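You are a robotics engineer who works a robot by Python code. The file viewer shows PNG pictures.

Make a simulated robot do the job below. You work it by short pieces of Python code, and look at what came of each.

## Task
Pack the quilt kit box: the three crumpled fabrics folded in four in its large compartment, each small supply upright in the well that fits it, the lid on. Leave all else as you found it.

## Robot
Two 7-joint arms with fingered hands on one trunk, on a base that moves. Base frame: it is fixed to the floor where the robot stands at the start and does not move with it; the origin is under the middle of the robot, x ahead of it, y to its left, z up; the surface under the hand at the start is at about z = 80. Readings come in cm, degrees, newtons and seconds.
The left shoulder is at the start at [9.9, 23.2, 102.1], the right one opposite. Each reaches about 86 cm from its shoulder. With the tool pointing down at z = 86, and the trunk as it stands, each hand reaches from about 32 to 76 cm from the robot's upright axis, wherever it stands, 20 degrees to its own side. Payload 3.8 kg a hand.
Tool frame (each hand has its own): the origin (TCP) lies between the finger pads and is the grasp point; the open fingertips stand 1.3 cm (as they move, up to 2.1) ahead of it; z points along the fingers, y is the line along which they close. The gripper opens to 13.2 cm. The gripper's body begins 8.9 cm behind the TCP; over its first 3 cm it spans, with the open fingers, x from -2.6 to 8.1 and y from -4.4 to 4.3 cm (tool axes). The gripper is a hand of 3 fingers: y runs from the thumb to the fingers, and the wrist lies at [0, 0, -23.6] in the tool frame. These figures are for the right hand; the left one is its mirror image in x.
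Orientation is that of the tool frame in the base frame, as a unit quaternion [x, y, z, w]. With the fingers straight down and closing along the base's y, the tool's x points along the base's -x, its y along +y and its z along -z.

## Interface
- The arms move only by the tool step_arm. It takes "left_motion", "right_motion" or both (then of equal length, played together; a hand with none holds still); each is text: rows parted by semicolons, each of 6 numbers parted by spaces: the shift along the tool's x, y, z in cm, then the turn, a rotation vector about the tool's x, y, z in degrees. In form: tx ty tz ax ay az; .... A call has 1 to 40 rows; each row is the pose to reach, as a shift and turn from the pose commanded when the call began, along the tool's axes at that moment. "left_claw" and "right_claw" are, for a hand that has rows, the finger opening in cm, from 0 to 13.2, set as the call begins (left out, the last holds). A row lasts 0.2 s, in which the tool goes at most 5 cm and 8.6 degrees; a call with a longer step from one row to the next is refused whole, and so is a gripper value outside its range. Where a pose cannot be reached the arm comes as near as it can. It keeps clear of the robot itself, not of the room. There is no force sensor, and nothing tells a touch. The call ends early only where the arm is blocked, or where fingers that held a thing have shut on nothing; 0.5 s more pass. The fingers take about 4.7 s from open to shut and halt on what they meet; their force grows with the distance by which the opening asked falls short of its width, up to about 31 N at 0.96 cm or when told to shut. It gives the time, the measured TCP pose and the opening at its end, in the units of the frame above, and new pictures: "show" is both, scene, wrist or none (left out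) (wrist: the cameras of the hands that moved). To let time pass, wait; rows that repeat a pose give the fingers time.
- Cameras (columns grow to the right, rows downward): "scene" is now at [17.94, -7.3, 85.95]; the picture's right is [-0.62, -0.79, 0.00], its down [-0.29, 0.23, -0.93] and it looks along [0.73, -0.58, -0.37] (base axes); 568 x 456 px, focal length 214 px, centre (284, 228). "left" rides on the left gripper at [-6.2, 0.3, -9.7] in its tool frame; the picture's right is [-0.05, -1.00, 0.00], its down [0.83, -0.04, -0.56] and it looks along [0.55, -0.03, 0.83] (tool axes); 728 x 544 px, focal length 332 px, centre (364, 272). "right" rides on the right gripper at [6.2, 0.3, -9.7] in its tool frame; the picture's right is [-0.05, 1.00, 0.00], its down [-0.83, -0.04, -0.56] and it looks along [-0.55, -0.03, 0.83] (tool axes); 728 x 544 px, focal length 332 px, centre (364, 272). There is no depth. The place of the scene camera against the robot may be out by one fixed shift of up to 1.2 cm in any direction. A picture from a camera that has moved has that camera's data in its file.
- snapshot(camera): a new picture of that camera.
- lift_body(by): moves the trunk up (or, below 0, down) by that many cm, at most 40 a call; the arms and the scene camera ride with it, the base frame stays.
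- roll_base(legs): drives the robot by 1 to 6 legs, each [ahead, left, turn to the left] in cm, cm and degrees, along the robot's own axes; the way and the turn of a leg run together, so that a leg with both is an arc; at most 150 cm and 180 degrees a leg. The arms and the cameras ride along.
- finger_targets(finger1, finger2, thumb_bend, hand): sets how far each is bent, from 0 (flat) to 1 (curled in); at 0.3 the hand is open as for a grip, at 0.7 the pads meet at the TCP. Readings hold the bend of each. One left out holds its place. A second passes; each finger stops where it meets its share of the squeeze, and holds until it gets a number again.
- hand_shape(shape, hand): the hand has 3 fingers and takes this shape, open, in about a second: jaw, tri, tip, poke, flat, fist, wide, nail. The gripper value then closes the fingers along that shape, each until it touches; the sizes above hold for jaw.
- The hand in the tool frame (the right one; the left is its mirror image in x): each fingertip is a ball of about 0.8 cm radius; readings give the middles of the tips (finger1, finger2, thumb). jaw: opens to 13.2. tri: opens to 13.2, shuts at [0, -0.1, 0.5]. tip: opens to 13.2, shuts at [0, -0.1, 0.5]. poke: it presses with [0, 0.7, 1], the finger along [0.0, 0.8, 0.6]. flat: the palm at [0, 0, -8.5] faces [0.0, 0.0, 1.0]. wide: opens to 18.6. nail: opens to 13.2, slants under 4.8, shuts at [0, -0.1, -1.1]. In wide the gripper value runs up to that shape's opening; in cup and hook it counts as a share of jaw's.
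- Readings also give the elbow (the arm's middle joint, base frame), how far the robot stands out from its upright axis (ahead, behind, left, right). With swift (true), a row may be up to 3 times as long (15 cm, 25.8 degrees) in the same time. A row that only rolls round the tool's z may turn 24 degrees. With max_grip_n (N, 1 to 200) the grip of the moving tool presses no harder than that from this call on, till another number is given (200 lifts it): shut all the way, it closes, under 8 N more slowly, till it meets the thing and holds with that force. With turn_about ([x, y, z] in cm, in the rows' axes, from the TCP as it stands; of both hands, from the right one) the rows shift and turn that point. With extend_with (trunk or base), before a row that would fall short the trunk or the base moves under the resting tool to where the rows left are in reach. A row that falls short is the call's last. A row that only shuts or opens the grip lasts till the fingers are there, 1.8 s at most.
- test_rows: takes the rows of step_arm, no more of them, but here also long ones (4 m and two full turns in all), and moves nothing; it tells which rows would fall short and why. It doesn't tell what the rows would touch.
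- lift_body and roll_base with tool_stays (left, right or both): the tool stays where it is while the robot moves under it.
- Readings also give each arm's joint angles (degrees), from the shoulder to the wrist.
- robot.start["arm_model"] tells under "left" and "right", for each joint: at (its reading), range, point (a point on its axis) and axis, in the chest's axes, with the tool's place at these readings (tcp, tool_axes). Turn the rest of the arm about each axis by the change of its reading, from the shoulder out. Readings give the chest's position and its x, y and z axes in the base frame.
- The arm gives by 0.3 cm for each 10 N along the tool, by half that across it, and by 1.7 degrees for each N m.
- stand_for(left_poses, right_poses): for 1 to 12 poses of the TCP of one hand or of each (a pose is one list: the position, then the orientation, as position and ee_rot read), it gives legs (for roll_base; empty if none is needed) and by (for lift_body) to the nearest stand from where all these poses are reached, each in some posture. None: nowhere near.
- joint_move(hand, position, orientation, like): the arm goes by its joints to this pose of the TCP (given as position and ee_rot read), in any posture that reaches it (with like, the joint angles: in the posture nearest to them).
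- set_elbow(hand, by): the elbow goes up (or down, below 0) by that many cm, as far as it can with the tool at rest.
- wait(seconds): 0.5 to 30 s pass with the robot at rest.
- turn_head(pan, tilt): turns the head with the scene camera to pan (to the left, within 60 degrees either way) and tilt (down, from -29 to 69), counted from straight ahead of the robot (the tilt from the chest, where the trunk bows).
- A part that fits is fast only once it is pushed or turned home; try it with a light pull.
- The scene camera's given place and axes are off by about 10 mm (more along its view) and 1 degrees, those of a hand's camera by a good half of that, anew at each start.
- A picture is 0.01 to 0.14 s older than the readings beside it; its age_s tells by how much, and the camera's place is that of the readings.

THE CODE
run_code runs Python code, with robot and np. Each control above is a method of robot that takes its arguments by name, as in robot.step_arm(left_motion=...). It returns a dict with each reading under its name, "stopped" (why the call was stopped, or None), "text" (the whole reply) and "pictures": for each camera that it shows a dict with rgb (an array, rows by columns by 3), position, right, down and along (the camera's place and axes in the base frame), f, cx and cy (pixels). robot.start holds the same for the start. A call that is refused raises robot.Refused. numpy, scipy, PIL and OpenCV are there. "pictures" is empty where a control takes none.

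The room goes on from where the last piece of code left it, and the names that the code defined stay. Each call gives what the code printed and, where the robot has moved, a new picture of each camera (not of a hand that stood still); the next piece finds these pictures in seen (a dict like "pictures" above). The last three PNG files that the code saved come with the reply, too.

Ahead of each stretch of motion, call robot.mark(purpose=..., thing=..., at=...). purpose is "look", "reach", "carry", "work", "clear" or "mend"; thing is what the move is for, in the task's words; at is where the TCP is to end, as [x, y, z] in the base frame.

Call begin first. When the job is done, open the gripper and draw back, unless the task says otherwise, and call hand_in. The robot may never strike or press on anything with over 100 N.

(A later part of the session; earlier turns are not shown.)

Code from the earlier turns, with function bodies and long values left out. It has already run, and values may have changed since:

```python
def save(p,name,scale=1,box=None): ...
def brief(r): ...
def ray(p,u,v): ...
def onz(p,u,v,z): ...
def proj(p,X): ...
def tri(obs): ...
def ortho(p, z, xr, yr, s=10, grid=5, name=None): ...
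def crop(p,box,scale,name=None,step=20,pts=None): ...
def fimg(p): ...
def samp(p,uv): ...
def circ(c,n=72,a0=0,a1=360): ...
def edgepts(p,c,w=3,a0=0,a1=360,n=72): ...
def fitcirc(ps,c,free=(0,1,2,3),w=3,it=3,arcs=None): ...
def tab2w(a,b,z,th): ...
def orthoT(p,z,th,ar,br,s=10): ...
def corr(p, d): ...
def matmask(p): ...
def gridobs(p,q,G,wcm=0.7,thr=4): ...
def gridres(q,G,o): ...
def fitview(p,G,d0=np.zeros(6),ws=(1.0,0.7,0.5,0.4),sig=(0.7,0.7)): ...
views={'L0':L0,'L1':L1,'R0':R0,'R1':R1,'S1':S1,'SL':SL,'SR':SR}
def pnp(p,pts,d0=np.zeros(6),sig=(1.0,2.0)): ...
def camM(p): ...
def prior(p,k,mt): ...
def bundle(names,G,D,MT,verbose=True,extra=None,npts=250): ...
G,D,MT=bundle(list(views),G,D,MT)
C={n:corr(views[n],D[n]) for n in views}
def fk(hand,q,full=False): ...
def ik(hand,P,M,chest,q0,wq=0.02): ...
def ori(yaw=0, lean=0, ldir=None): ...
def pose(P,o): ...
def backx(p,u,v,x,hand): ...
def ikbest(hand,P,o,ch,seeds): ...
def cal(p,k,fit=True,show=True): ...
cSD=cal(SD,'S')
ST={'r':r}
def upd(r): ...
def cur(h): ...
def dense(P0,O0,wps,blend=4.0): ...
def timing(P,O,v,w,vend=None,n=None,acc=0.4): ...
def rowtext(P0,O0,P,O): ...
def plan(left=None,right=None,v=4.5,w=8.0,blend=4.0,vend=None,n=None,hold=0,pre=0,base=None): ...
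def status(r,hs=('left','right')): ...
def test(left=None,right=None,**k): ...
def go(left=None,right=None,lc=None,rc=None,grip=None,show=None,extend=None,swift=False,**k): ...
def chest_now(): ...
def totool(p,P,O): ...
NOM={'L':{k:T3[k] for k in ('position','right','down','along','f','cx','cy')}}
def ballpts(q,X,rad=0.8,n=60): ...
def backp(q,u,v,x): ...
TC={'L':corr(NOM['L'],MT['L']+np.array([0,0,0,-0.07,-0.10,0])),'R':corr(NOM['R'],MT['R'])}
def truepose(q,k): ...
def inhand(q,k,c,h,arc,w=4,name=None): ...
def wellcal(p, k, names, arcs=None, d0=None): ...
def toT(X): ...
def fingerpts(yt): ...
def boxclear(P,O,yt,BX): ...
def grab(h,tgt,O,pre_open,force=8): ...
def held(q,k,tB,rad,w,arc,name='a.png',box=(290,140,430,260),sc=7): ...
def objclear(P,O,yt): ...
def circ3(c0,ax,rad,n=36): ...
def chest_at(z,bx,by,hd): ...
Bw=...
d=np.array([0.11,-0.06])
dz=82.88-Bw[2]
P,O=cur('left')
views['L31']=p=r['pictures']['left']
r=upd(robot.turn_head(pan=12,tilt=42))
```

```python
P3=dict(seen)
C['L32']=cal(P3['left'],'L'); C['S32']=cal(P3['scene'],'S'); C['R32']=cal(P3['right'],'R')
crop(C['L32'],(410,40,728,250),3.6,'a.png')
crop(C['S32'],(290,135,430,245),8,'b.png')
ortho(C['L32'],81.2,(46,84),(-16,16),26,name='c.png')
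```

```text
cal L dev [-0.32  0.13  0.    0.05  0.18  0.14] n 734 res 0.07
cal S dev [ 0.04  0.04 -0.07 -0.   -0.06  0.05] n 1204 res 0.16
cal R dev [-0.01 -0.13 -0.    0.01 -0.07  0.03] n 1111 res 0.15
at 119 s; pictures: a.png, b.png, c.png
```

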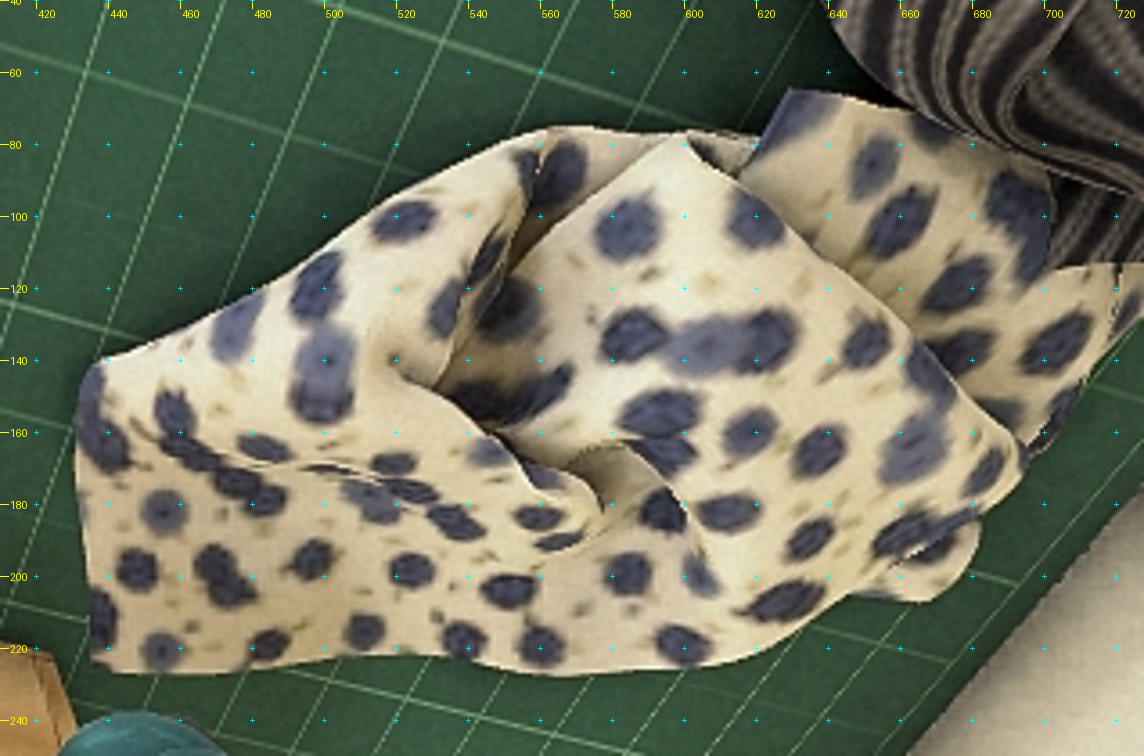

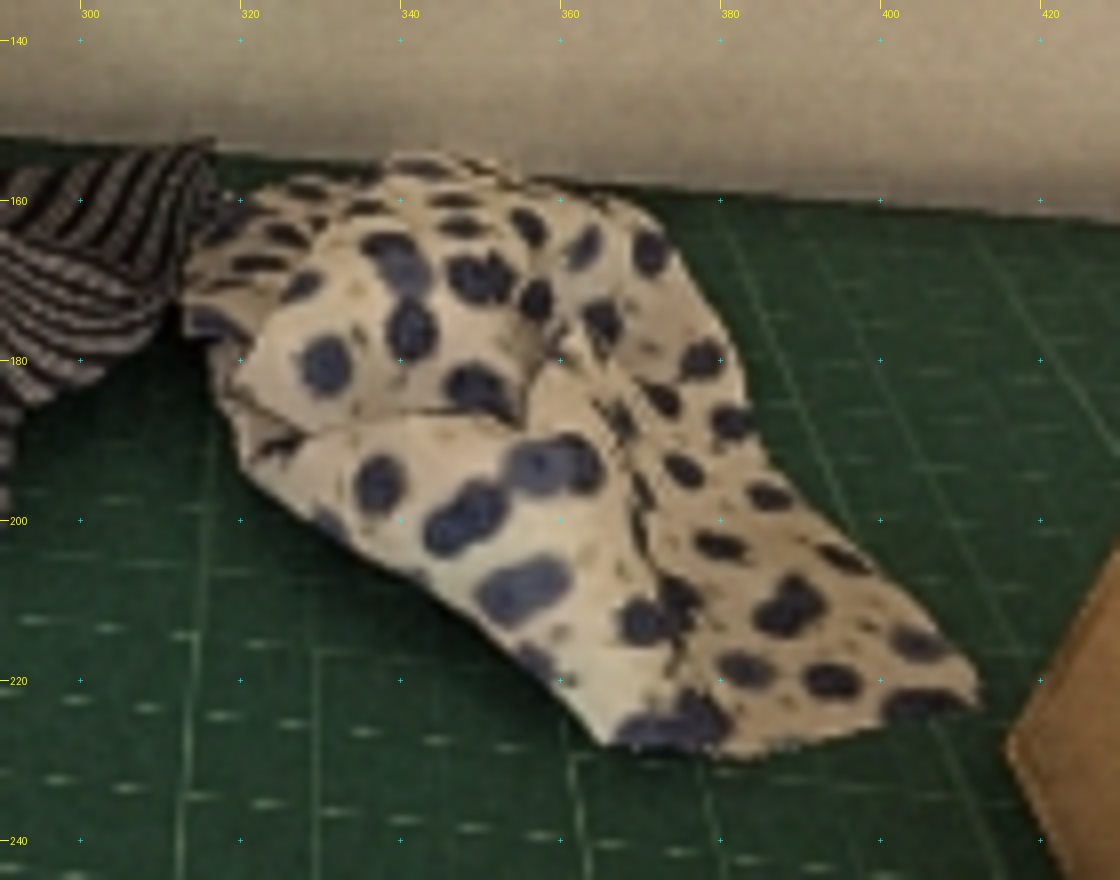

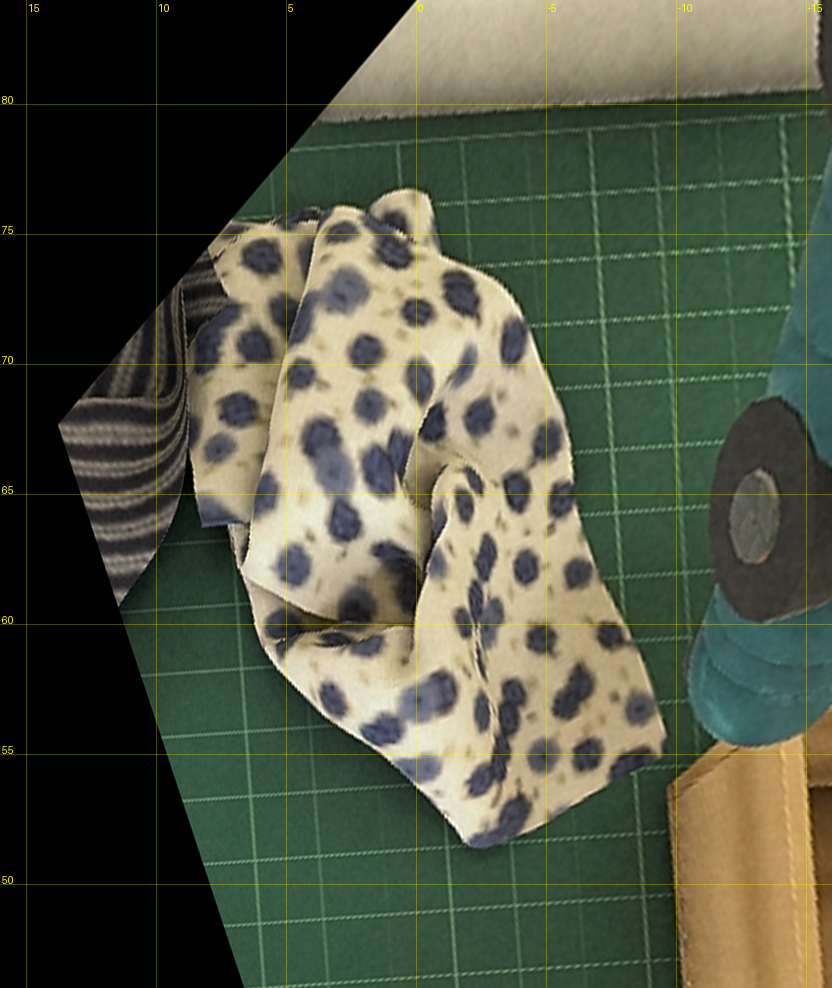

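```python
ZT=G['z']
A,e=tri([(C['L32'],436,224.5),(C['S32'],412,222.5)]); print(A,e)
for a,b in [((438,140),(365,228)),((629,64.5),(313,177)),((600,77),(320,183))]: print(*tri([(C['L32'],*a),(C['S32'],*b)]))
OA=ori(25); gA=np.array([A[0],A[1],0])+np.array([0.94,0.34,0])*2.0+np.array([-0.42,0.91,0])*1.2; gA[2]=ZT+1.3; print(gA)
wpR=[([50,-14,100],OA),([gA[0],gA[1],93],None),([gA[0],gA[1],86],None)]
wpL=[([48,18,102],ori(90,12,-90))]
test(right=wpR+[(gA,None)],left=wpL)
```

```text
[55.29 -9.7  80.57] [array([ 0.5, -0.8]), array([0.7, 0.1])]
[51.75 -1.86 80.74] [array([ 0.4, -0.7]), array([0.4, 0.1])]
[62.78  8.05 82.65] [array([ 0.9, -1.1]), array([0.4, 0.1])]
[61.43  6.59 82.31] [array([-0.4,  0.5]), array([-0.2, -0.1])]
[56.67 -7.93 81.74]
14 rows: right hand would fall short: row 7, 8, 9, 10, 11, 12, 13, 14 (row 7: joint 1, 2 at its end (1 is at the shoulder); short by 3.9 cm and 3.0 degrees; another posture of the arm reaches the last pose; with extend_with the robot looks for a place from which the rows are in reach)
left fingertips at the last pose, as now bent (base frame): [[45.1, 19.0, 101.3], [45.0, 16.7, 101.7], [51.0, 17.9, 101.6]]
right fingertips at the last pose, as now bent (base frame): [[52.4, -1.7, 81.3], [54.6, -0.7, 81.3], [59.8, -14.7, 81.4]]
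at 119 s; pictures: scene
```

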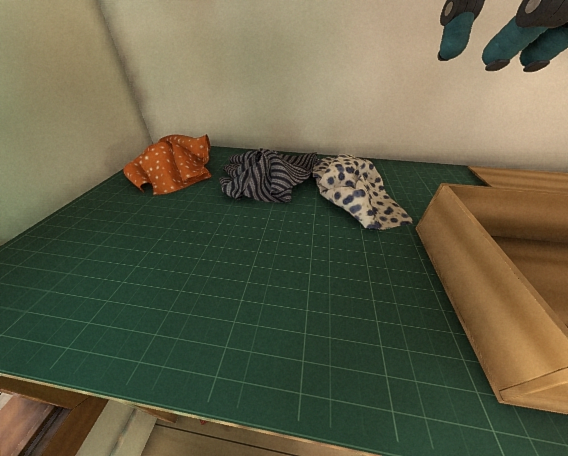

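```python
ch=chest_now(); q0=np.array(ST['r']['right_joint angles'])
for sd in ([80,30,-70,70,90,-85,-60],[60,50,-50,70,80,-90,-60],[40,60,-20,70,80,-90,-60]):
    q1,e,pts=ikbest('right',[50,-14,100],OA,ch,[sd]); q2,e2,pts2=ikbest('right',gA,OA,ch,[q1]); q3,e3,pts3=ikbest('right',[45,-5,122],ori(70,30,20),ch,[q1])
    print(q1.round(),round(e,2),pts[3].round(),'|',q2.round(),round(e2,2),pts2[3].round(),'|',q3.round(),round(e3,2),pts3[3].round())
    for t in (0.25,0.5,0.75):
        P_,M_,pp=fk('right',q0+(q1-q0)*t,True); print('    ',(ch[1]@P_+ch[0]).round(),(ch[1]@M_[:,2]).round(2),(ch[1]@pp[3]+ch[0]).round())
print(robot.stand_for(right_poses=[pose(gA,OA),pose([45,-5,122],ori(70,30,20))])['text'])
```

```text
[ 86.  55. -64.  94.  92. -95. -57.] 0.0 [ 32. -38. 121.] | [ 78.  31. -74.  63.  80. -79. -67.] 0.0 [ 35. -28. 112.] | [105.  58. -50. 114.  92. -97. -78.] 0.0 [ 30. -36. 131.]
     [ 35. -38. 112.] [ 0.07  0.19 -0.98] [  7. -53. 124.]
     [ 41. -34. 105.] [ 0.03  0.31 -0.95] [ 14. -52. 118.]
     [ 46. -24. 101.] [-0.05  0.26 -0.96] [ 24. -47. 116.]
[  77.   49.  -49.   94.   83. -106.  -57.] 0.0 [ 32. -37. 116.] | [ 72.  29. -61.  63.  70. -86. -69.] 0.0 [ 34. -27. 108.] | [  97.   50.  -38.  113.   86. -108.  -79.] 0.0 [ 33. -34. 127.]
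     [ 35. -40. 112.] [ 0.08  0.16 -0.98] [  7. -53. 123.]
     [ 40. -36. 105.] [ 0.04  0.27 -0.96] [ 14. -52. 116.]
     [ 46. -26. 101.] [-0.04  0.24 -0.97] [ 23. -46. 113.]
[  73.   45.  -41.   94.   78. -112.  -58.] 0.0 [ 32. -36. 113.] | [ 69.  27. -54.  63.  63. -90. -71.] 0.0 [ 33. -27. 107.] | [  95.   47.  -34.  113.   83. -112.  -79.] 0.0 [ 34. -33. 125.]
     [ 34. -40. 112.] [ 0.08  0.15 -0.99] [  7. -53. 123.]
     [ 40. -37. 105.] [ 0.04  0.25 -0.97] [ 13. -52. 115.]
     [ 46. -27. 100.] [-0.04  0.22 -0.97] [ 23. -46. 111.]
legs: [[7.5, 7.5, 0.0]]
by: 0.0
at 119 s; pictures: scene
```

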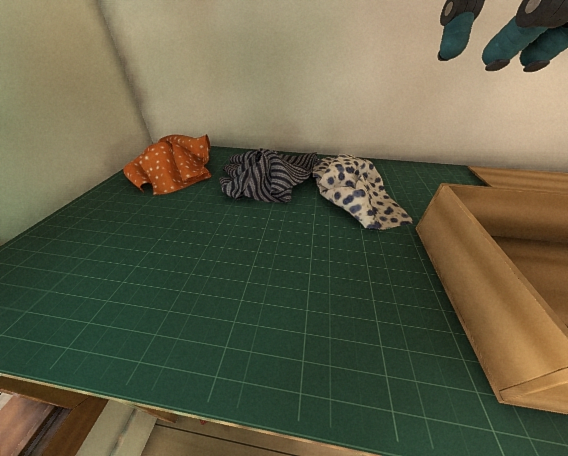

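```python
robot.mark(purpose='reach',thing='the spotted fabric, second corner',at=[48,18,102])
r=go(left=wpL,lc=6)
robot.mark(purpose='reach',thing='the spotted fabric, first corner',at=list(gA))
r=upd(robot.joint_move(hand='right',position=[54,-10,99],orientation=[float(x) for x in OA.as_quat()],like=[86,52,-64,90,92,-95,-60])); status(r)
t=test(right=[([gA[0],gA[1],94],OA),(gA,None)])
if t['text'].startswith('every'):
    r=go(right=[([gA[0],gA[1],95],OA),([gA[0],gA[1],90],None)],rc=4.5,show='both',n=14)
```

```text
t 120.7 stopped: None base [1.47, 2.62, 0.2] chest [-0.16, 2.6, 118.27]
  left [47.99, 18.02, 101.98] [0.704, -0.703, 0.074, 0.074] open 5.93 q [88.3, 61.9, -66.9, 99.8, -77.3, 83.4, 56.8] elb [29.29, 46.2, 122.99]
    left rows 7 err [-0.01  0.02 -0.02] deg 0.08
t 125.0 stopped: None base [1.47, 2.62, 0.2] chest [-0.17, 2.6, 118.27]
  left [47.97, 18.01, 102.01] [0.705, -0.702, 0.074, 0.073] open 5.93 q [88.4, 61.9, -67.0, 99.8, -77.3, 83.5, 56.9] elb [29.29, 46.2, 122.99]
  right [54.01, -9.98, 98.95] [-0.216, 0.976, 0.001, 0.001] open 13.18 q [87.6, 44.0, -63.9, 80.8, 88.1, -96.1, -60.2] elb [34.5, -32.5, 119.4]
6 rows: every row is in reach
right fingertips at the last pose, as now bent (base frame): [[52.4, -1.8, 81.3], [54.6, -0.8, 81.3], [59.8, -14.8, 81.4]]
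t 128.2 stopped: None base [1.47, 2.62, 0.2] chest [-0.17, 2.61, 118.27]
  right [56.61, -7.89, 90.01] [-0.216, 0.976, -0.003, 0.0] open 4.52 q [82.7, 35.0, -67.4, 69.2, 81.4, -88.7, -64.7] elb [35.3, -28.71, 114.89]
    right rows 14 err [-0.06  0.04  0.01] deg 0.35
at 128 s; pictures: scene, right, left
```

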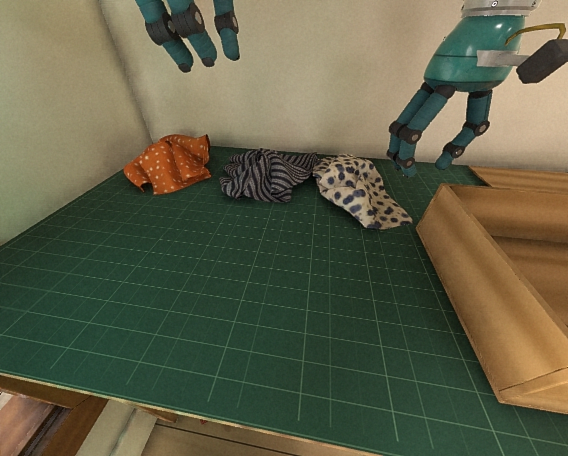

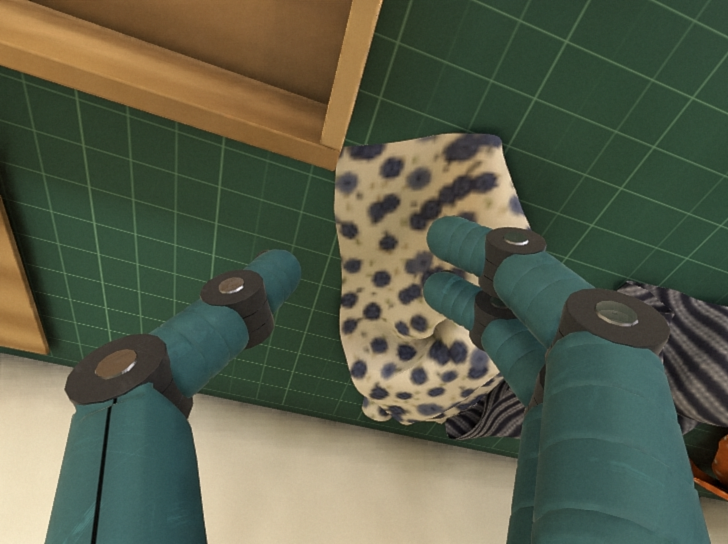

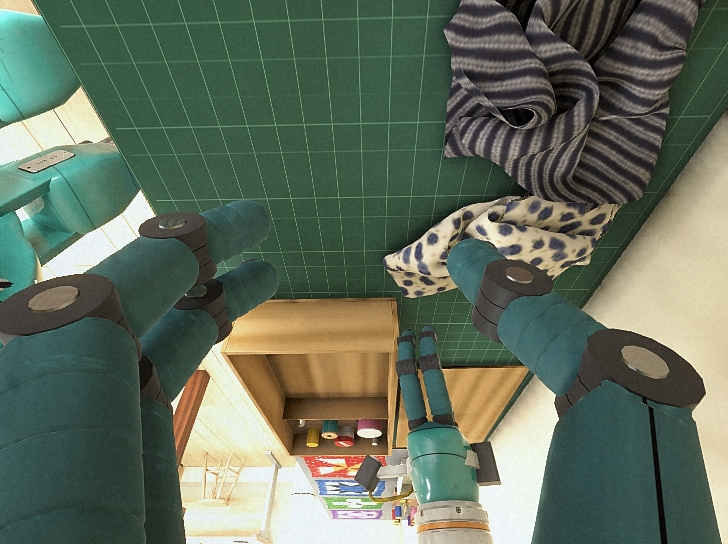

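```python
P4=dict(seen); C['R33']=cal(P4['right'],'R'); C['L33']=cal(P4['left'],'L')
crop(views['L14'],(0,0,364,544),2,'a.png',step=40)
def vline(p,uv):
    o,d=ray(p,*uv); return o[:2],d[:2]/np.linalg.norm(d[:2])
def isect(a,b):
    t=np.linalg.solve(np.c_[a[1],-b[1]],b[0]-a[0]); return a[0]+a[1]*t[0]
print('room corner',isect(vline(cSD,(309,205)),vline(C['S32'],(150,135))),isect(vline(cSD,(309,205)),vline(C['S1'],(80,208))))
for uv in [(190,372),(213,352)]: print('frame',isect(vline(cSD,(191,268)),vline(C['L13'],uv)))
crop(views['L13'],(150,300,350,544),4,'b.png',step=20)
```

```text
cal R dev [-0.3   0.08  0.15 -0.2  -0.14 -0.39] n 596 res 0.07
cal L dev [-0.32  0.19  0.13  0.02  0.26  0.2 ] n 1011 res 0.2
room corner [70.56 50.26] [73.94 52.98]
frame [32.07 50.63]
frame [31.89 50.05]
at 128 s; pictures: a.png, b.png
```

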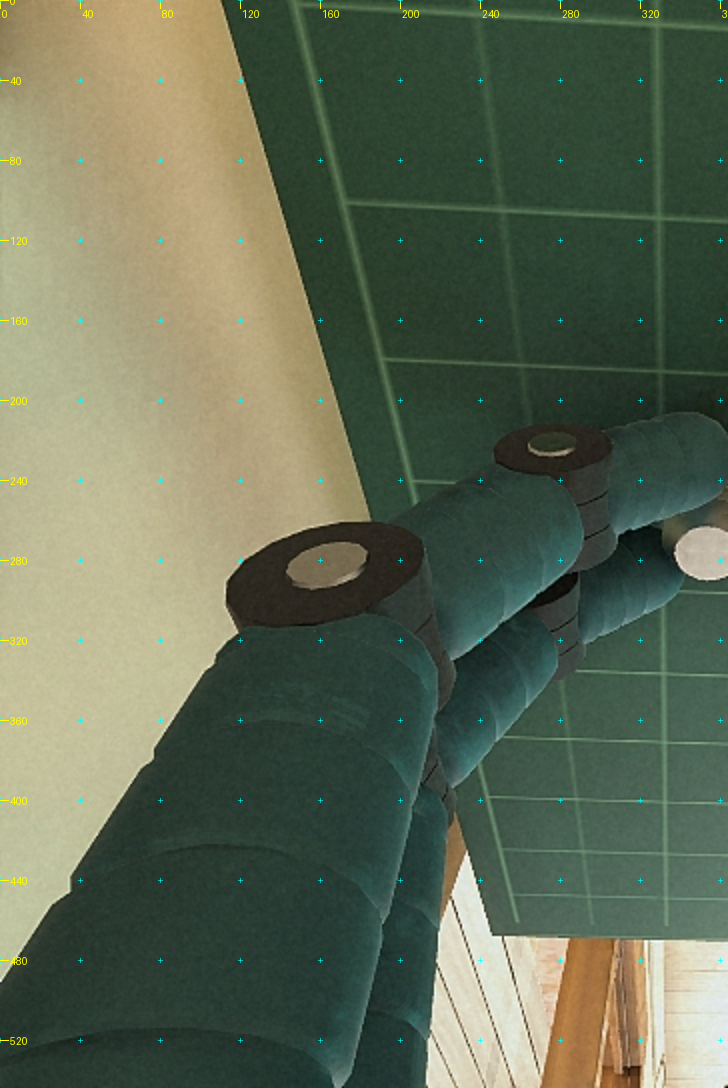

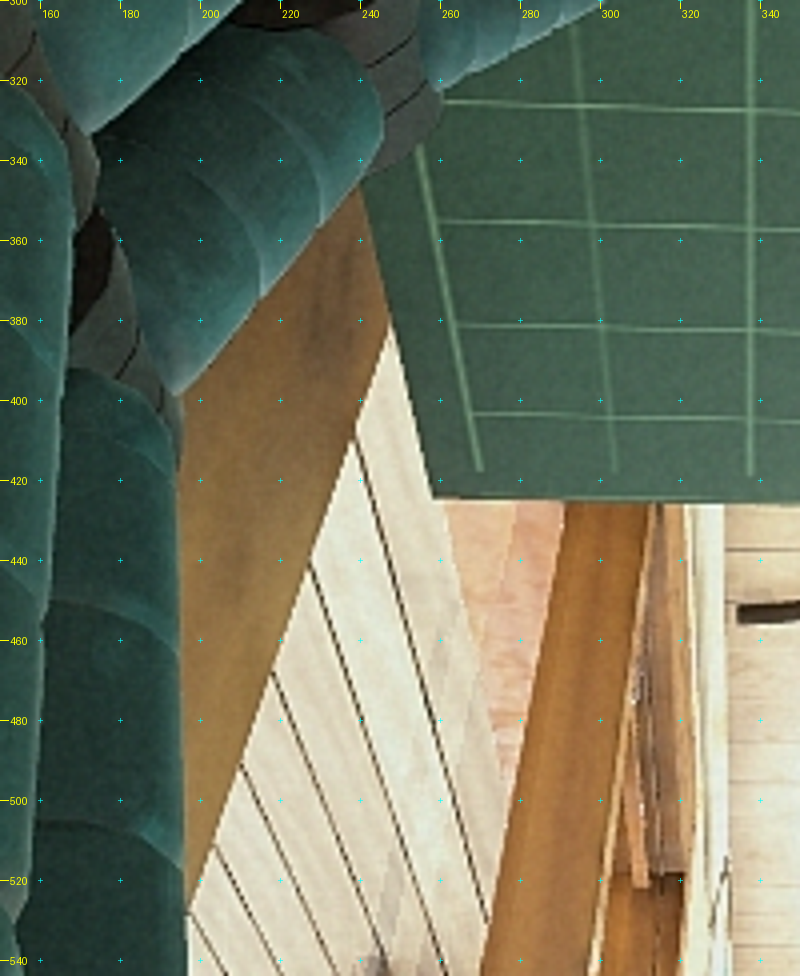

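```python
for a in [(148,290),(172,396),(118,225),(45,0)]:
    print(a,[isect(vline(cSD,a),vline(C['L13'],uv)) for uv in [(248,382),(197,528)]])
print('room corner',isect(vline(cSD,(309,205)),vline(C['S32'],(146,125))))
Pt,Ot=truepose(C['R33'],'R'); print('right true-told',Pt-cur('right')[0])
qt=TC['R']; tips=np.array(ST['r']['right_fingertips']); print(tips)
crop(P4['right'],(200,190,560,340),3,'a.png',pts=np.concatenate([ballpts(qt,t) for t in tips]))
```

```text
(148, 290) [array([23.5 , 49.94]), array([23.5 , 49.99])]
(172, 396) [array([21.62, 50.48]), array([21.62, 50.54])]
(118, 225) [array([22.36, 50.27]), array([22.36, 50.32])]
(45, 0) [array([22.63, 50.19]), array([22.63, 50.24])]
room corner [70.35 50.09]
right true-told [-0.24 -0.31  0.37]
[[ 1.17  2.93  0.53]
 [-1.2   2.98  0.46]
 [-0.01 -3.12  0.35]]
at 128 s; pictures: a.png
```

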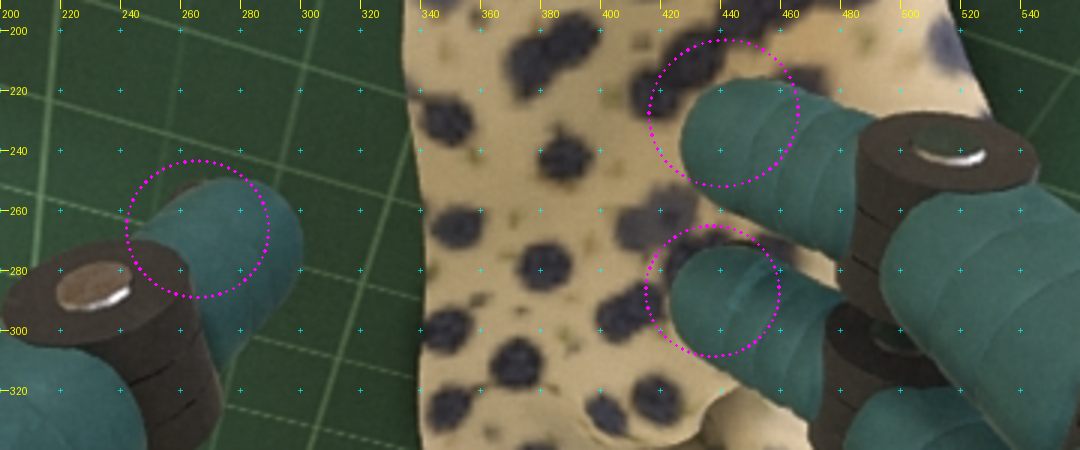

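```python
TC['R']=corr(NOM['R'],MT['R']+np.array([0,0,0,-0.36,-0.22,0])); MT['R']=MT['R']+np.array([-0.1,0,0,-0.15,-0.1,-0.1])
robot.mark(purpose='reach',thing='the spotted fabric (stand that keeps the elbow off the window frame)',at=list(gA))
r=upd(robot.roll_base(legs=[[1.0,-13,0]],tool_stays='both')); status(r); print(r['stands out'])
r=upd(robot.lift_body(by=-4,tool_stays='both')); status(r); print(r['chest axes'],r['stands out'])
r=upd(robot.turn_head(pan=22,tilt=25))
test(right=[(gA-[0,0,0.5],OA)])
```

```text
t 131.5 stopped: None base [2.35, -10.41, 0.3] chest [0.89, -10.53, 118.25]
  left [47.96, 17.88, 102.0] [0.705, -0.702, 0.074, 0.074] open 5.93 q [80.9, 78.4, -63.6, 100.0, -73.2, 84.6, 39.9] elb [23.31, 39.6, 123.49]
  right [56.59, -8.11, 90.03] [-0.216, 0.976, -0.003, 0.0] open 4.52 q [89.1, 16.1, -68.9, 53.9, 80.5, -88.5, -60.0] elb [37.08, -30.7, 115.11]
[59.0, 28.0, 57.0, 30.0]
t 132.9 stopped: None base [2.34, -10.42, 0.3] chest [3.93, -10.57, 114.6]
  left [47.95, 17.79, 102.06] [0.704, -0.703, 0.075, 0.073] open 5.93 q [89.3, 86.0, -56.5, 106.4, -69.9, 89.0, 43.7] elb [24.41, 40.68, 120.71]
  right [56.59, -8.13, 90.19] [-0.216, 0.976, -0.003, 0.001] open 4.52 q [98.3, 24.0, -64.7, 68.2, 80.3, -94.7, -51.3] elb [40.71, -33.29, 112.01]
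[[0.9564, 0.0055, -0.292], [-0.0057, 1.0, 0.0], [0.292, 0.0017, 0.9564]] [59.0, 28.0, 58.0, 31.0]
4 rows: every row is in reach
right fingertips at the last pose, as now bent (base frame): [[54.3, -5.7, 80.7], [56.5, -4.7, 80.7], [58.0, -10.8, 80.8]]
at 134 s; pictures: scene
```

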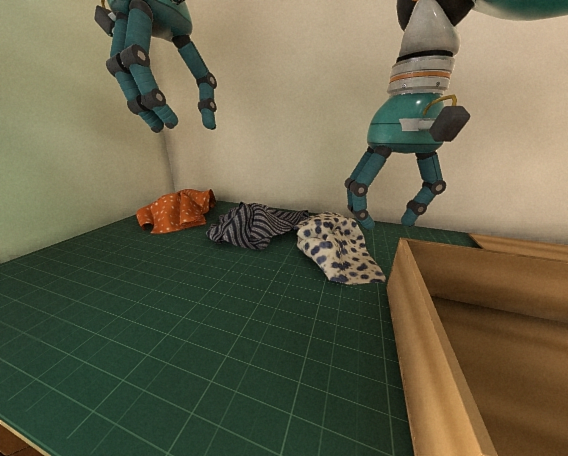

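```python
def snap(cam,fit=True,show=False):
    return cal(robot.snapshot(camera=cam)['pictures'][cam],cam[0].upper(),fit,show)
q=snap('right',show=True); Pt,Ot=truepose(q,'R'); offR=Pt-cur('right')[0]; print(offR)
g=gA.copy(); g[2]=ZT+1.25
print('box corner clearance',min(np.hypot(*(g+OA.apply(s[:3]))[:2]-np.array([53.9,-9.8]))-s[3] for s in fingerpts(3.1)))
robot.mark(purpose='reach',thing='the spotted fabric, first corner',at=list(g))
r=go(right=[(g-offR,OA)],v=3,vend=0.2,show='both'); print(r['right_fingertips'])
crop(r['pictures']['scene'],(280,180,440,310),6,'a.png')
```

```text
cal R dev [-0.24  0.02  0.12 -0.08 -0.07 -0.24] n 590 res 0.06
[-0.15  0.07  0.42]
box corner clearance 3.1734637394236183
t 135.7 stopped: None base [2.34, -10.43, 0.3] chest [3.88, -10.58, 114.62]
  right [56.81, -7.96, 81.55] [-0.216, 0.976, 0.002, -0.001] open 4.56 q [91.3, 20.2, -67.6, 63.0, 75.1, -87.2, -54.4] elb [39.8, -32.49, 107.3]
    right rows 6 err [-0.01  0.03  0.28] deg 0.26
[[1.17, 2.93, 0.53], [-1.2, 2.98, 0.46], [-0.01, -3.12, 0.35]]
at 136 s; pictures: scene, right, a.png
```

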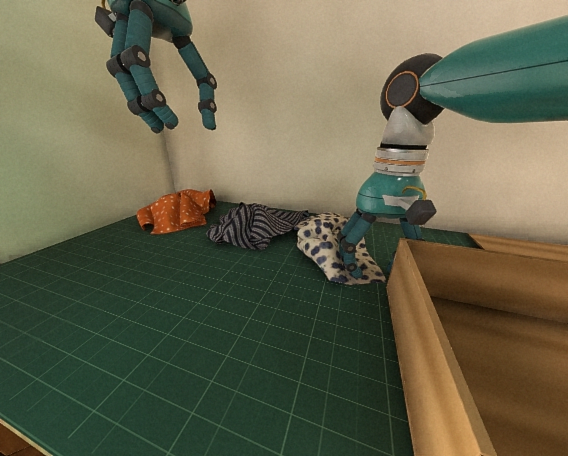

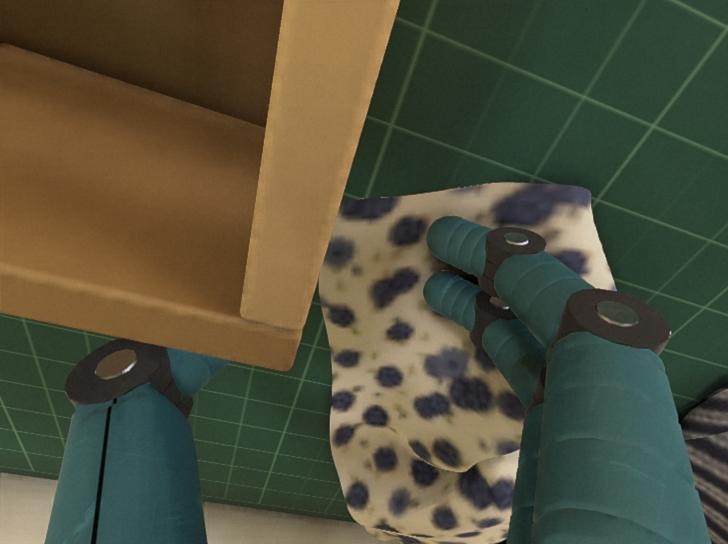

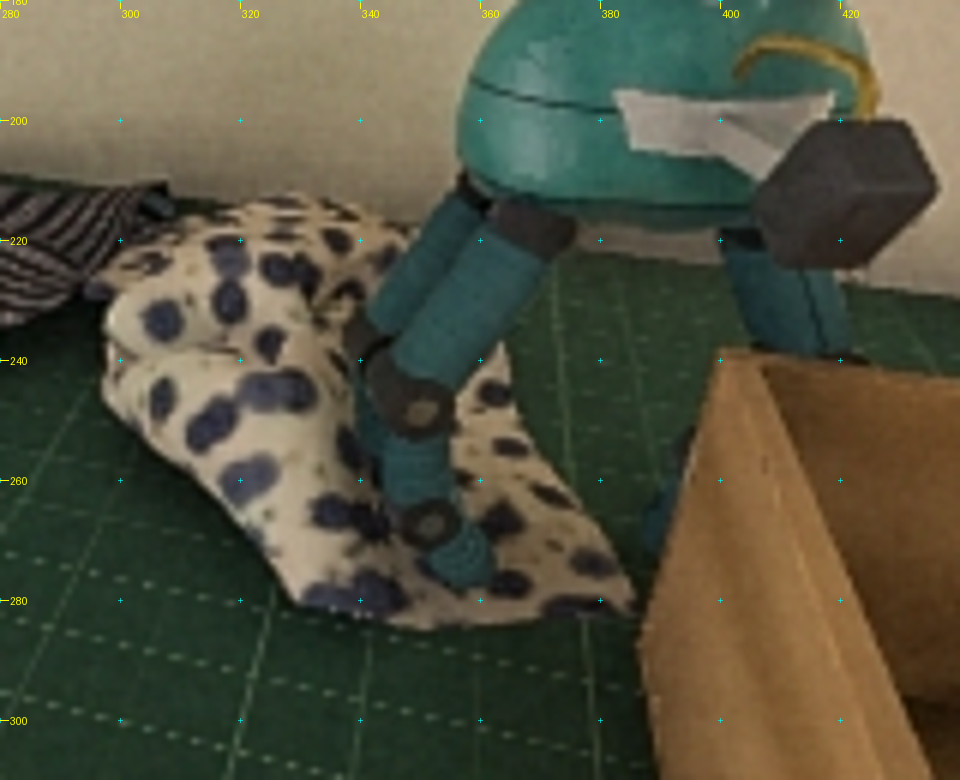

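```python
r=upd(robot.step_arm(right_motion='0 0 0 0 0 0',right_claw=0,max_grip_n=200,show='both')); status(r,['right']); print(r['right_fingertips'],r['right_bend']); print(r['text'][-400:])
crop(r['pictures']['scene'],(280,180,440,310),6,'a.png')
```

```text
t 138.9 stopped: None base [2.35, -10.42, 0.3] chest [3.9, -10.58, 114.61]
  right [56.89, -8.02, 81.6] [-0.215, 0.977, 0.0, 0.0] open 0.0 q [91.5, 20.2, -67.7, 63.0, 74.9, -87.3, -54.2] elb [39.9, -32.5, 107.4]
[[1.27, 0.43, 0.5], [-1.15, 0.21, 0.56], [-0.01, -0.62, 0.39]] [0.72, 0.72, 0.7]
.0, 74.9, -87.3, -54.2]
right_elbow: [39.9, -32.5, 107.4]
right joints allow a turn about the tool's z of: [270.0, -120.0]
trunk travel left (down, up): [-44.0, 4.1]
robot x, y, heading: [2.35, -10.42, 0.3]
stands out: [59.0, 28.0, 58.0, 31.0]
chest position: [3.9, -10.58, 114.61]
chest axes: [[0.9565, 0.0055, -0.2917], [-0.0057, 1.0, 0.0001], [0.2917, 0.0015, 0.9565]]
head pan, tilt: [22.1, 25.0]
at 139 s; pictures: scene, right, a.png
```

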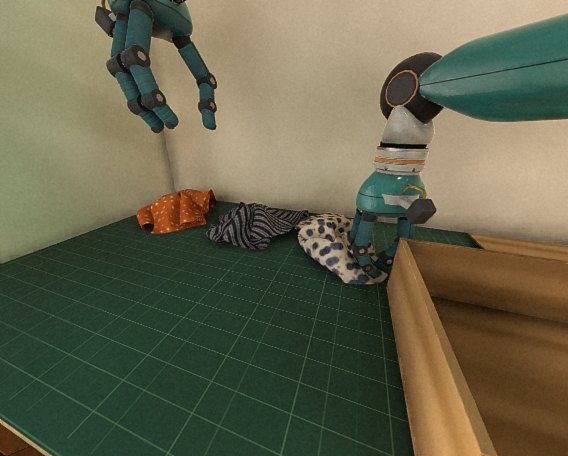

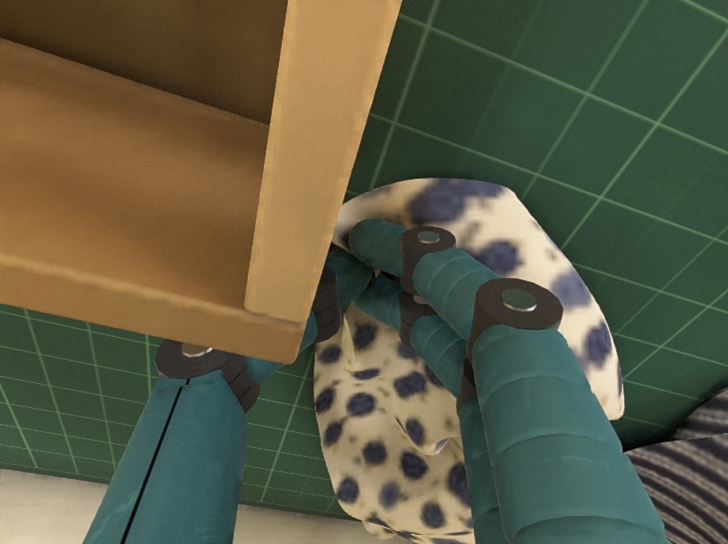

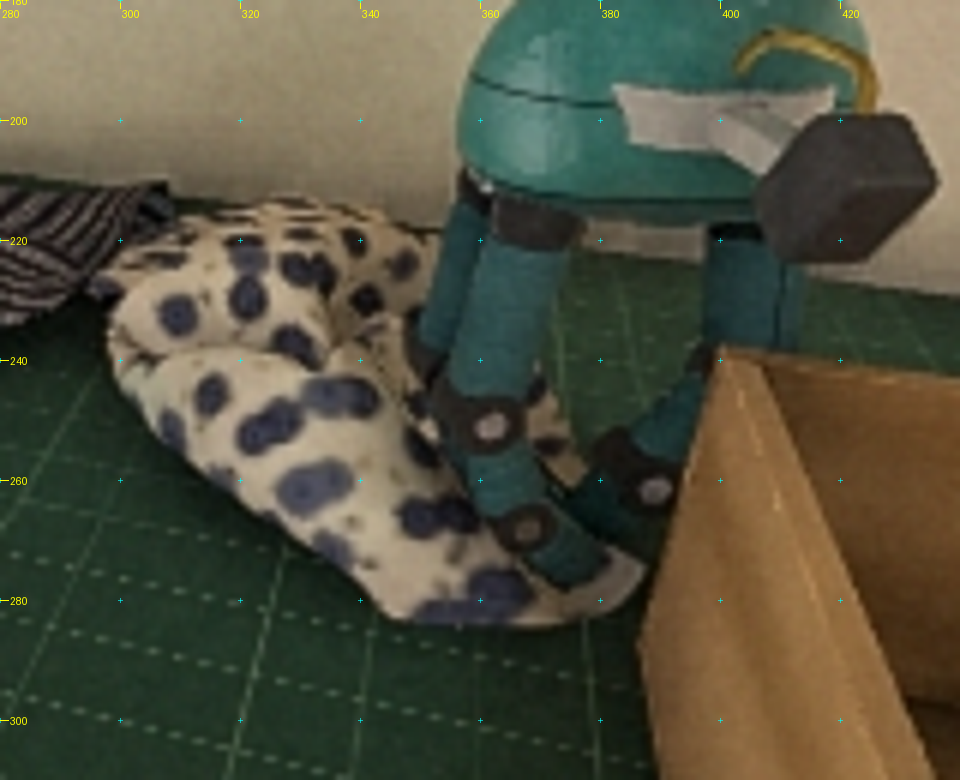

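```python
P,O=cur('right')
robot.mark(purpose='work',thing='the spotted fabric (lift by its corner to shake it out)',at=[48,-2,124])
r=go(right=[(P+[0,0.3,4],O),([54,-4,98],ori(30))],v=3.5,show='both'); print(r['right_fingertips'])
crop(r['pictures']['scene'],(220,80,440,310),4,'a.png')
```

```text
t 140.9 stopped: None base [2.35, -10.42, 0.3] chest [3.99, -10.58, 114.52]
  right [53.94, -4.04, 97.65] [-0.261, 0.965, 0.001, -0.001] open 0.0 q [105.7, 20.7, -60.8, 68.3, 84.3, -101.4, -51.2] elb [40.79, -30.3, 115.69]
    right rows 7 err [-0.06 -0.04 -0.35] deg 0.31
[[1.16, 0.21, 0.42], [-1.15, 0.21, 0.56], [0.03, -0.5, 0.43]]
at 141 s; pictures: scene, right, a.png
```

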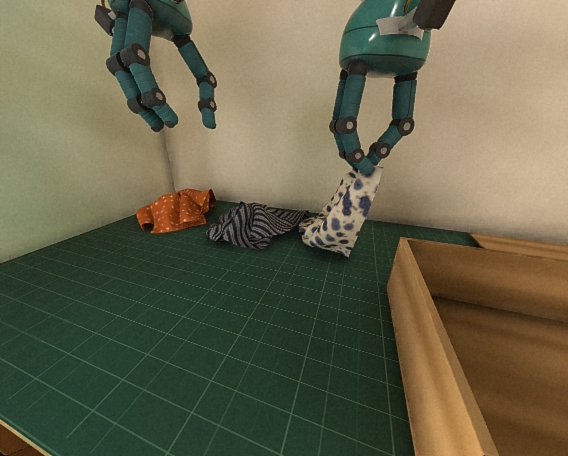

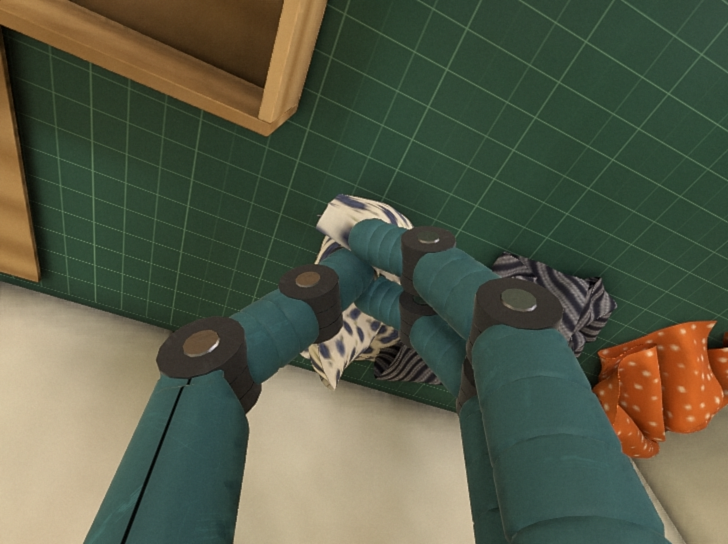

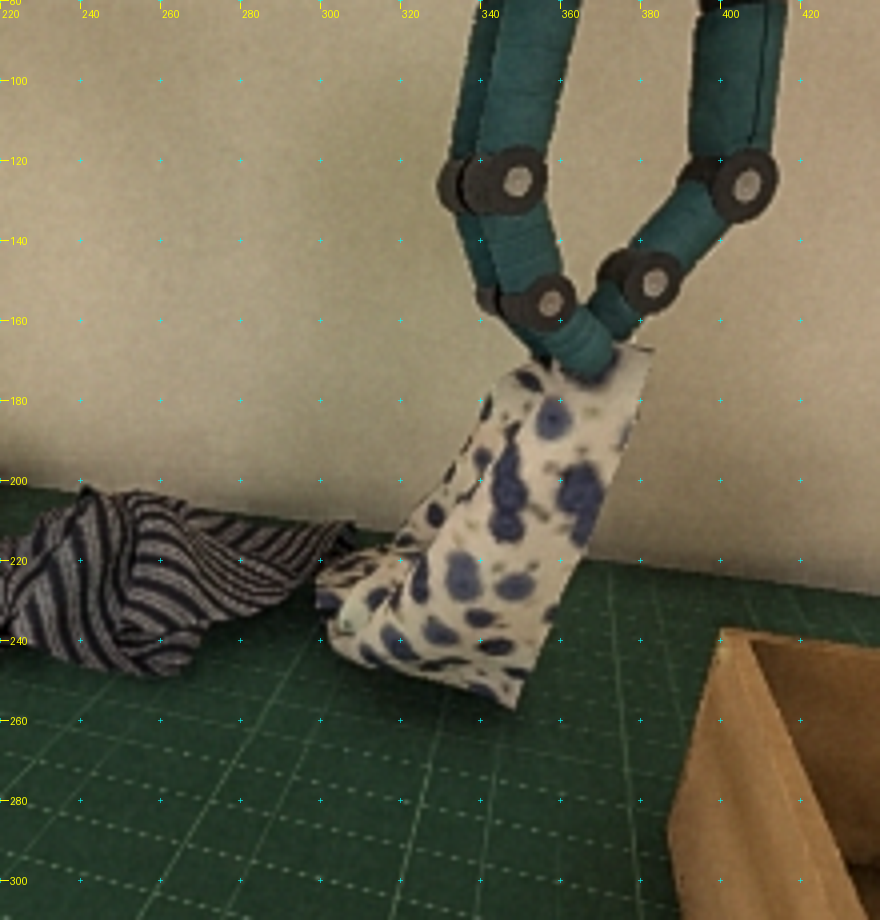

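```python
wp=[([52,-2,110],ori(35,15,35)),([48,0,122],ori(40,38,40))]
t=test(right=wp,v=4)
if t['text'].startswith('every'):
    r=go(right=wp,v=4,show='scene')
    S=snap('scene'); L=snap('left'); save(S,'a.png',2); save(L,'b.png',1.5)
```

```text
8 rows: every row is in reach
right fingertips at the last pose, as now bent (base frame): [[47.3, -0.1, 120.8], [48.7, 1.1, 122.3], [48.5, -0.1, 121.7]]
t 142.9 stopped: None base [2.35, -10.42, 0.3] chest [4.0, -10.57, 114.49]
  right [47.92, 0.04, 121.99] [-0.322, 0.89, 0.11, 0.305] open 0.0 q [119.8, 33.5, -46.0, 99.1, 79.7, -95.5, -37.7] elb [39.32, -35.32, 126.28]
    right rows 8 err [-0.08  0.04 -0.01] deg 0.3
at 143 s; pictures: scene, right, a.png, b.png
```

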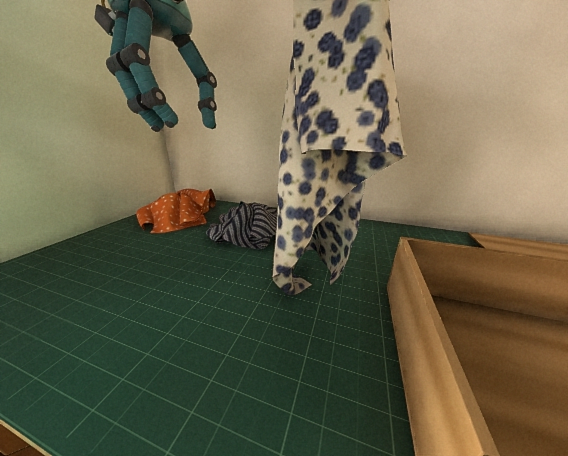

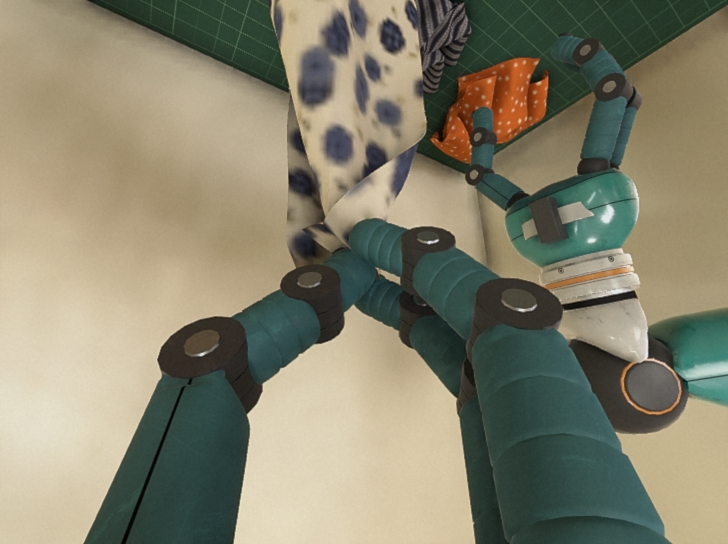

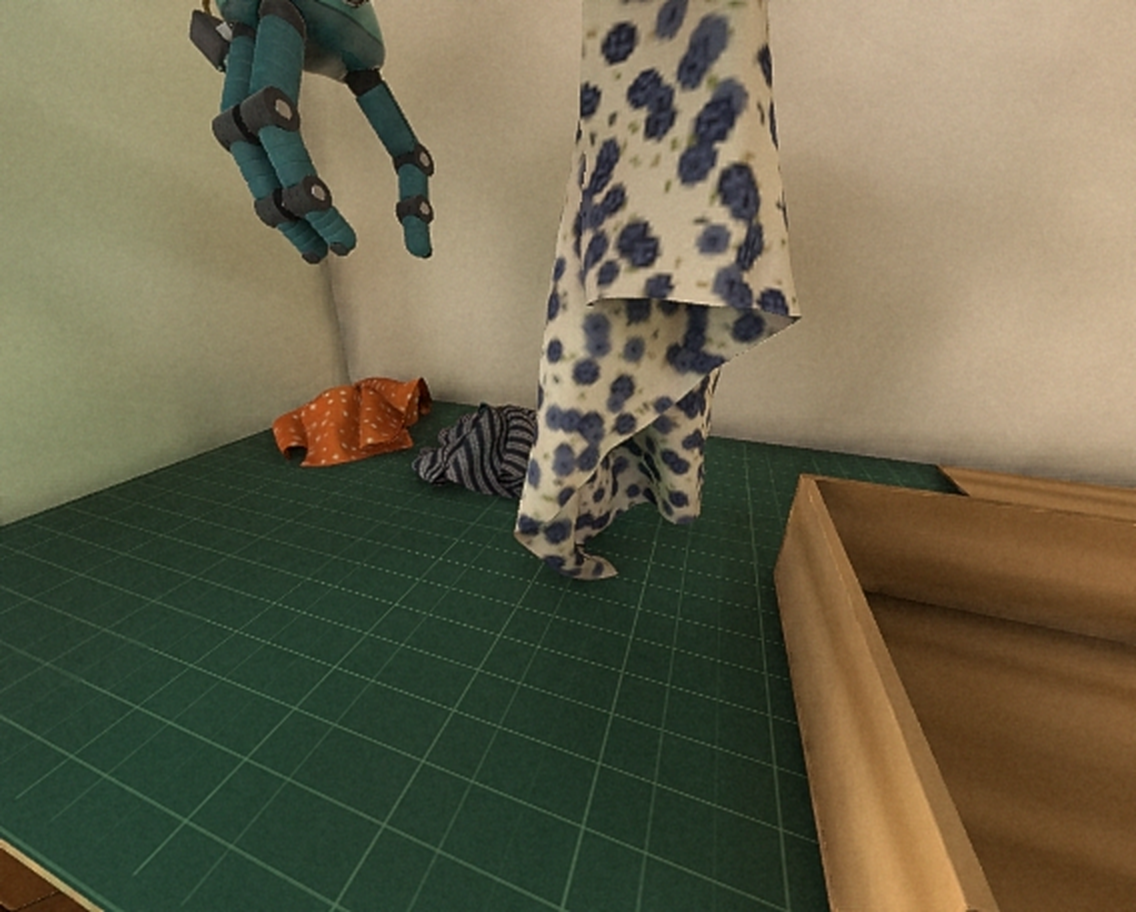

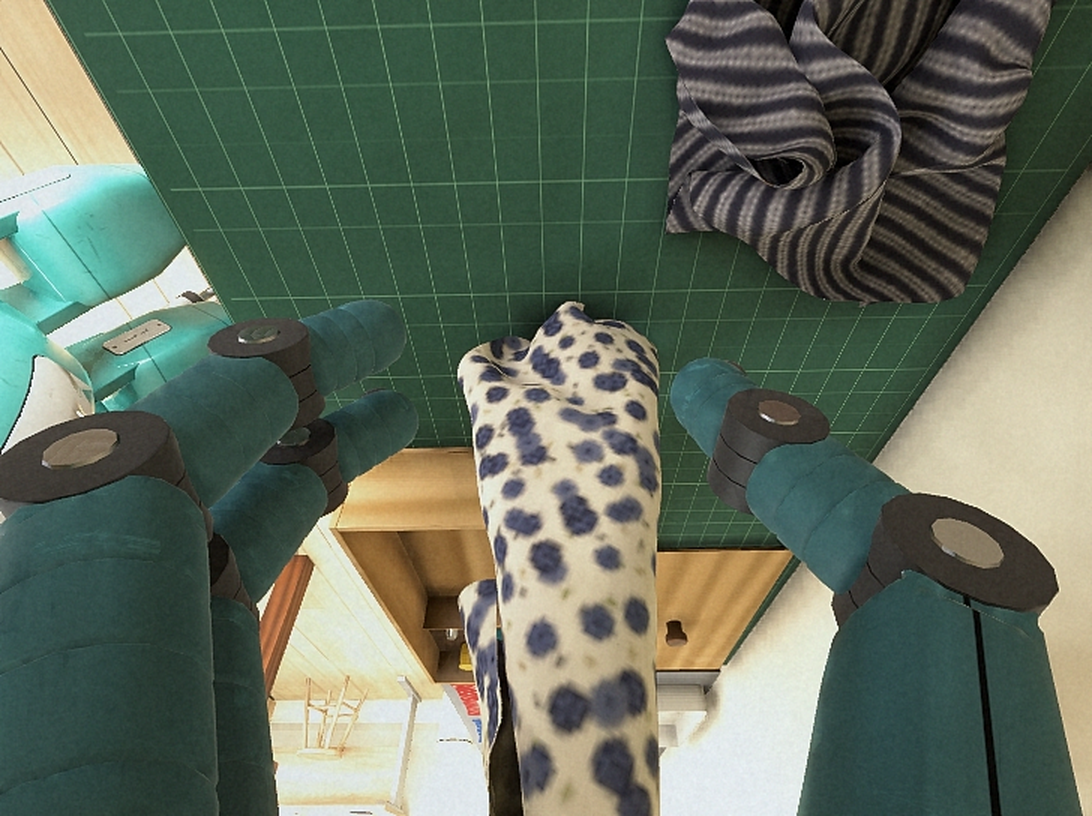

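```python
Rr=snap('right',fit=False)
crop(S,(250,0,430,310),3.4,'a.png'); crop(L,(270,340,460,544),5,'b.png'); crop(Rr,(250,0,470,300),3.5,'c.png')
def epi(p1,uv,p2,ds):
    o,d=ray(p1,*uv); X=o+np.outer(ds,d); return X,proj(p2,X)
X,uv=epi(S,(295,151.5),L,np.arange(16,34,1.5)); print(np.c_[X,uv,proj(Rr,X)])
```

```text
[[  40.03    0.11   99.85  244.04  401.72  480.04 -338.23]
 [  41.44    0.62   99.72  261.97  397.61  457.7  -269.39]
 [  42.84    1.13   99.59  280.24  393.41  439.42 -213.07]
 [  44.25    1.64   99.46  298.84  389.14  424.19 -166.14]
 [  45.65    2.15   99.32  317.8   384.78  411.3  -126.43]
 [  47.06    2.65   99.19  337.12  380.34  400.25  -92.4 ]
 [  48.46    3.16   99.06  356.81  375.82  390.68  -62.9 ]
 [  49.87    3.67   98.93  376.88  371.21  382.3   -37.09]
 [  51.27    4.18   98.8   397.34  366.51  374.91  -14.32]
 [  52.68    4.69   98.67  418.21  361.72  368.34    5.92]
 [  54.08    5.2    98.54  439.5   356.83  362.46   24.03]
 [  55.49    5.71   98.41  461.21  351.84  357.17   40.33]]
at 146 s; pictures: a.png, b.png, c.png
```

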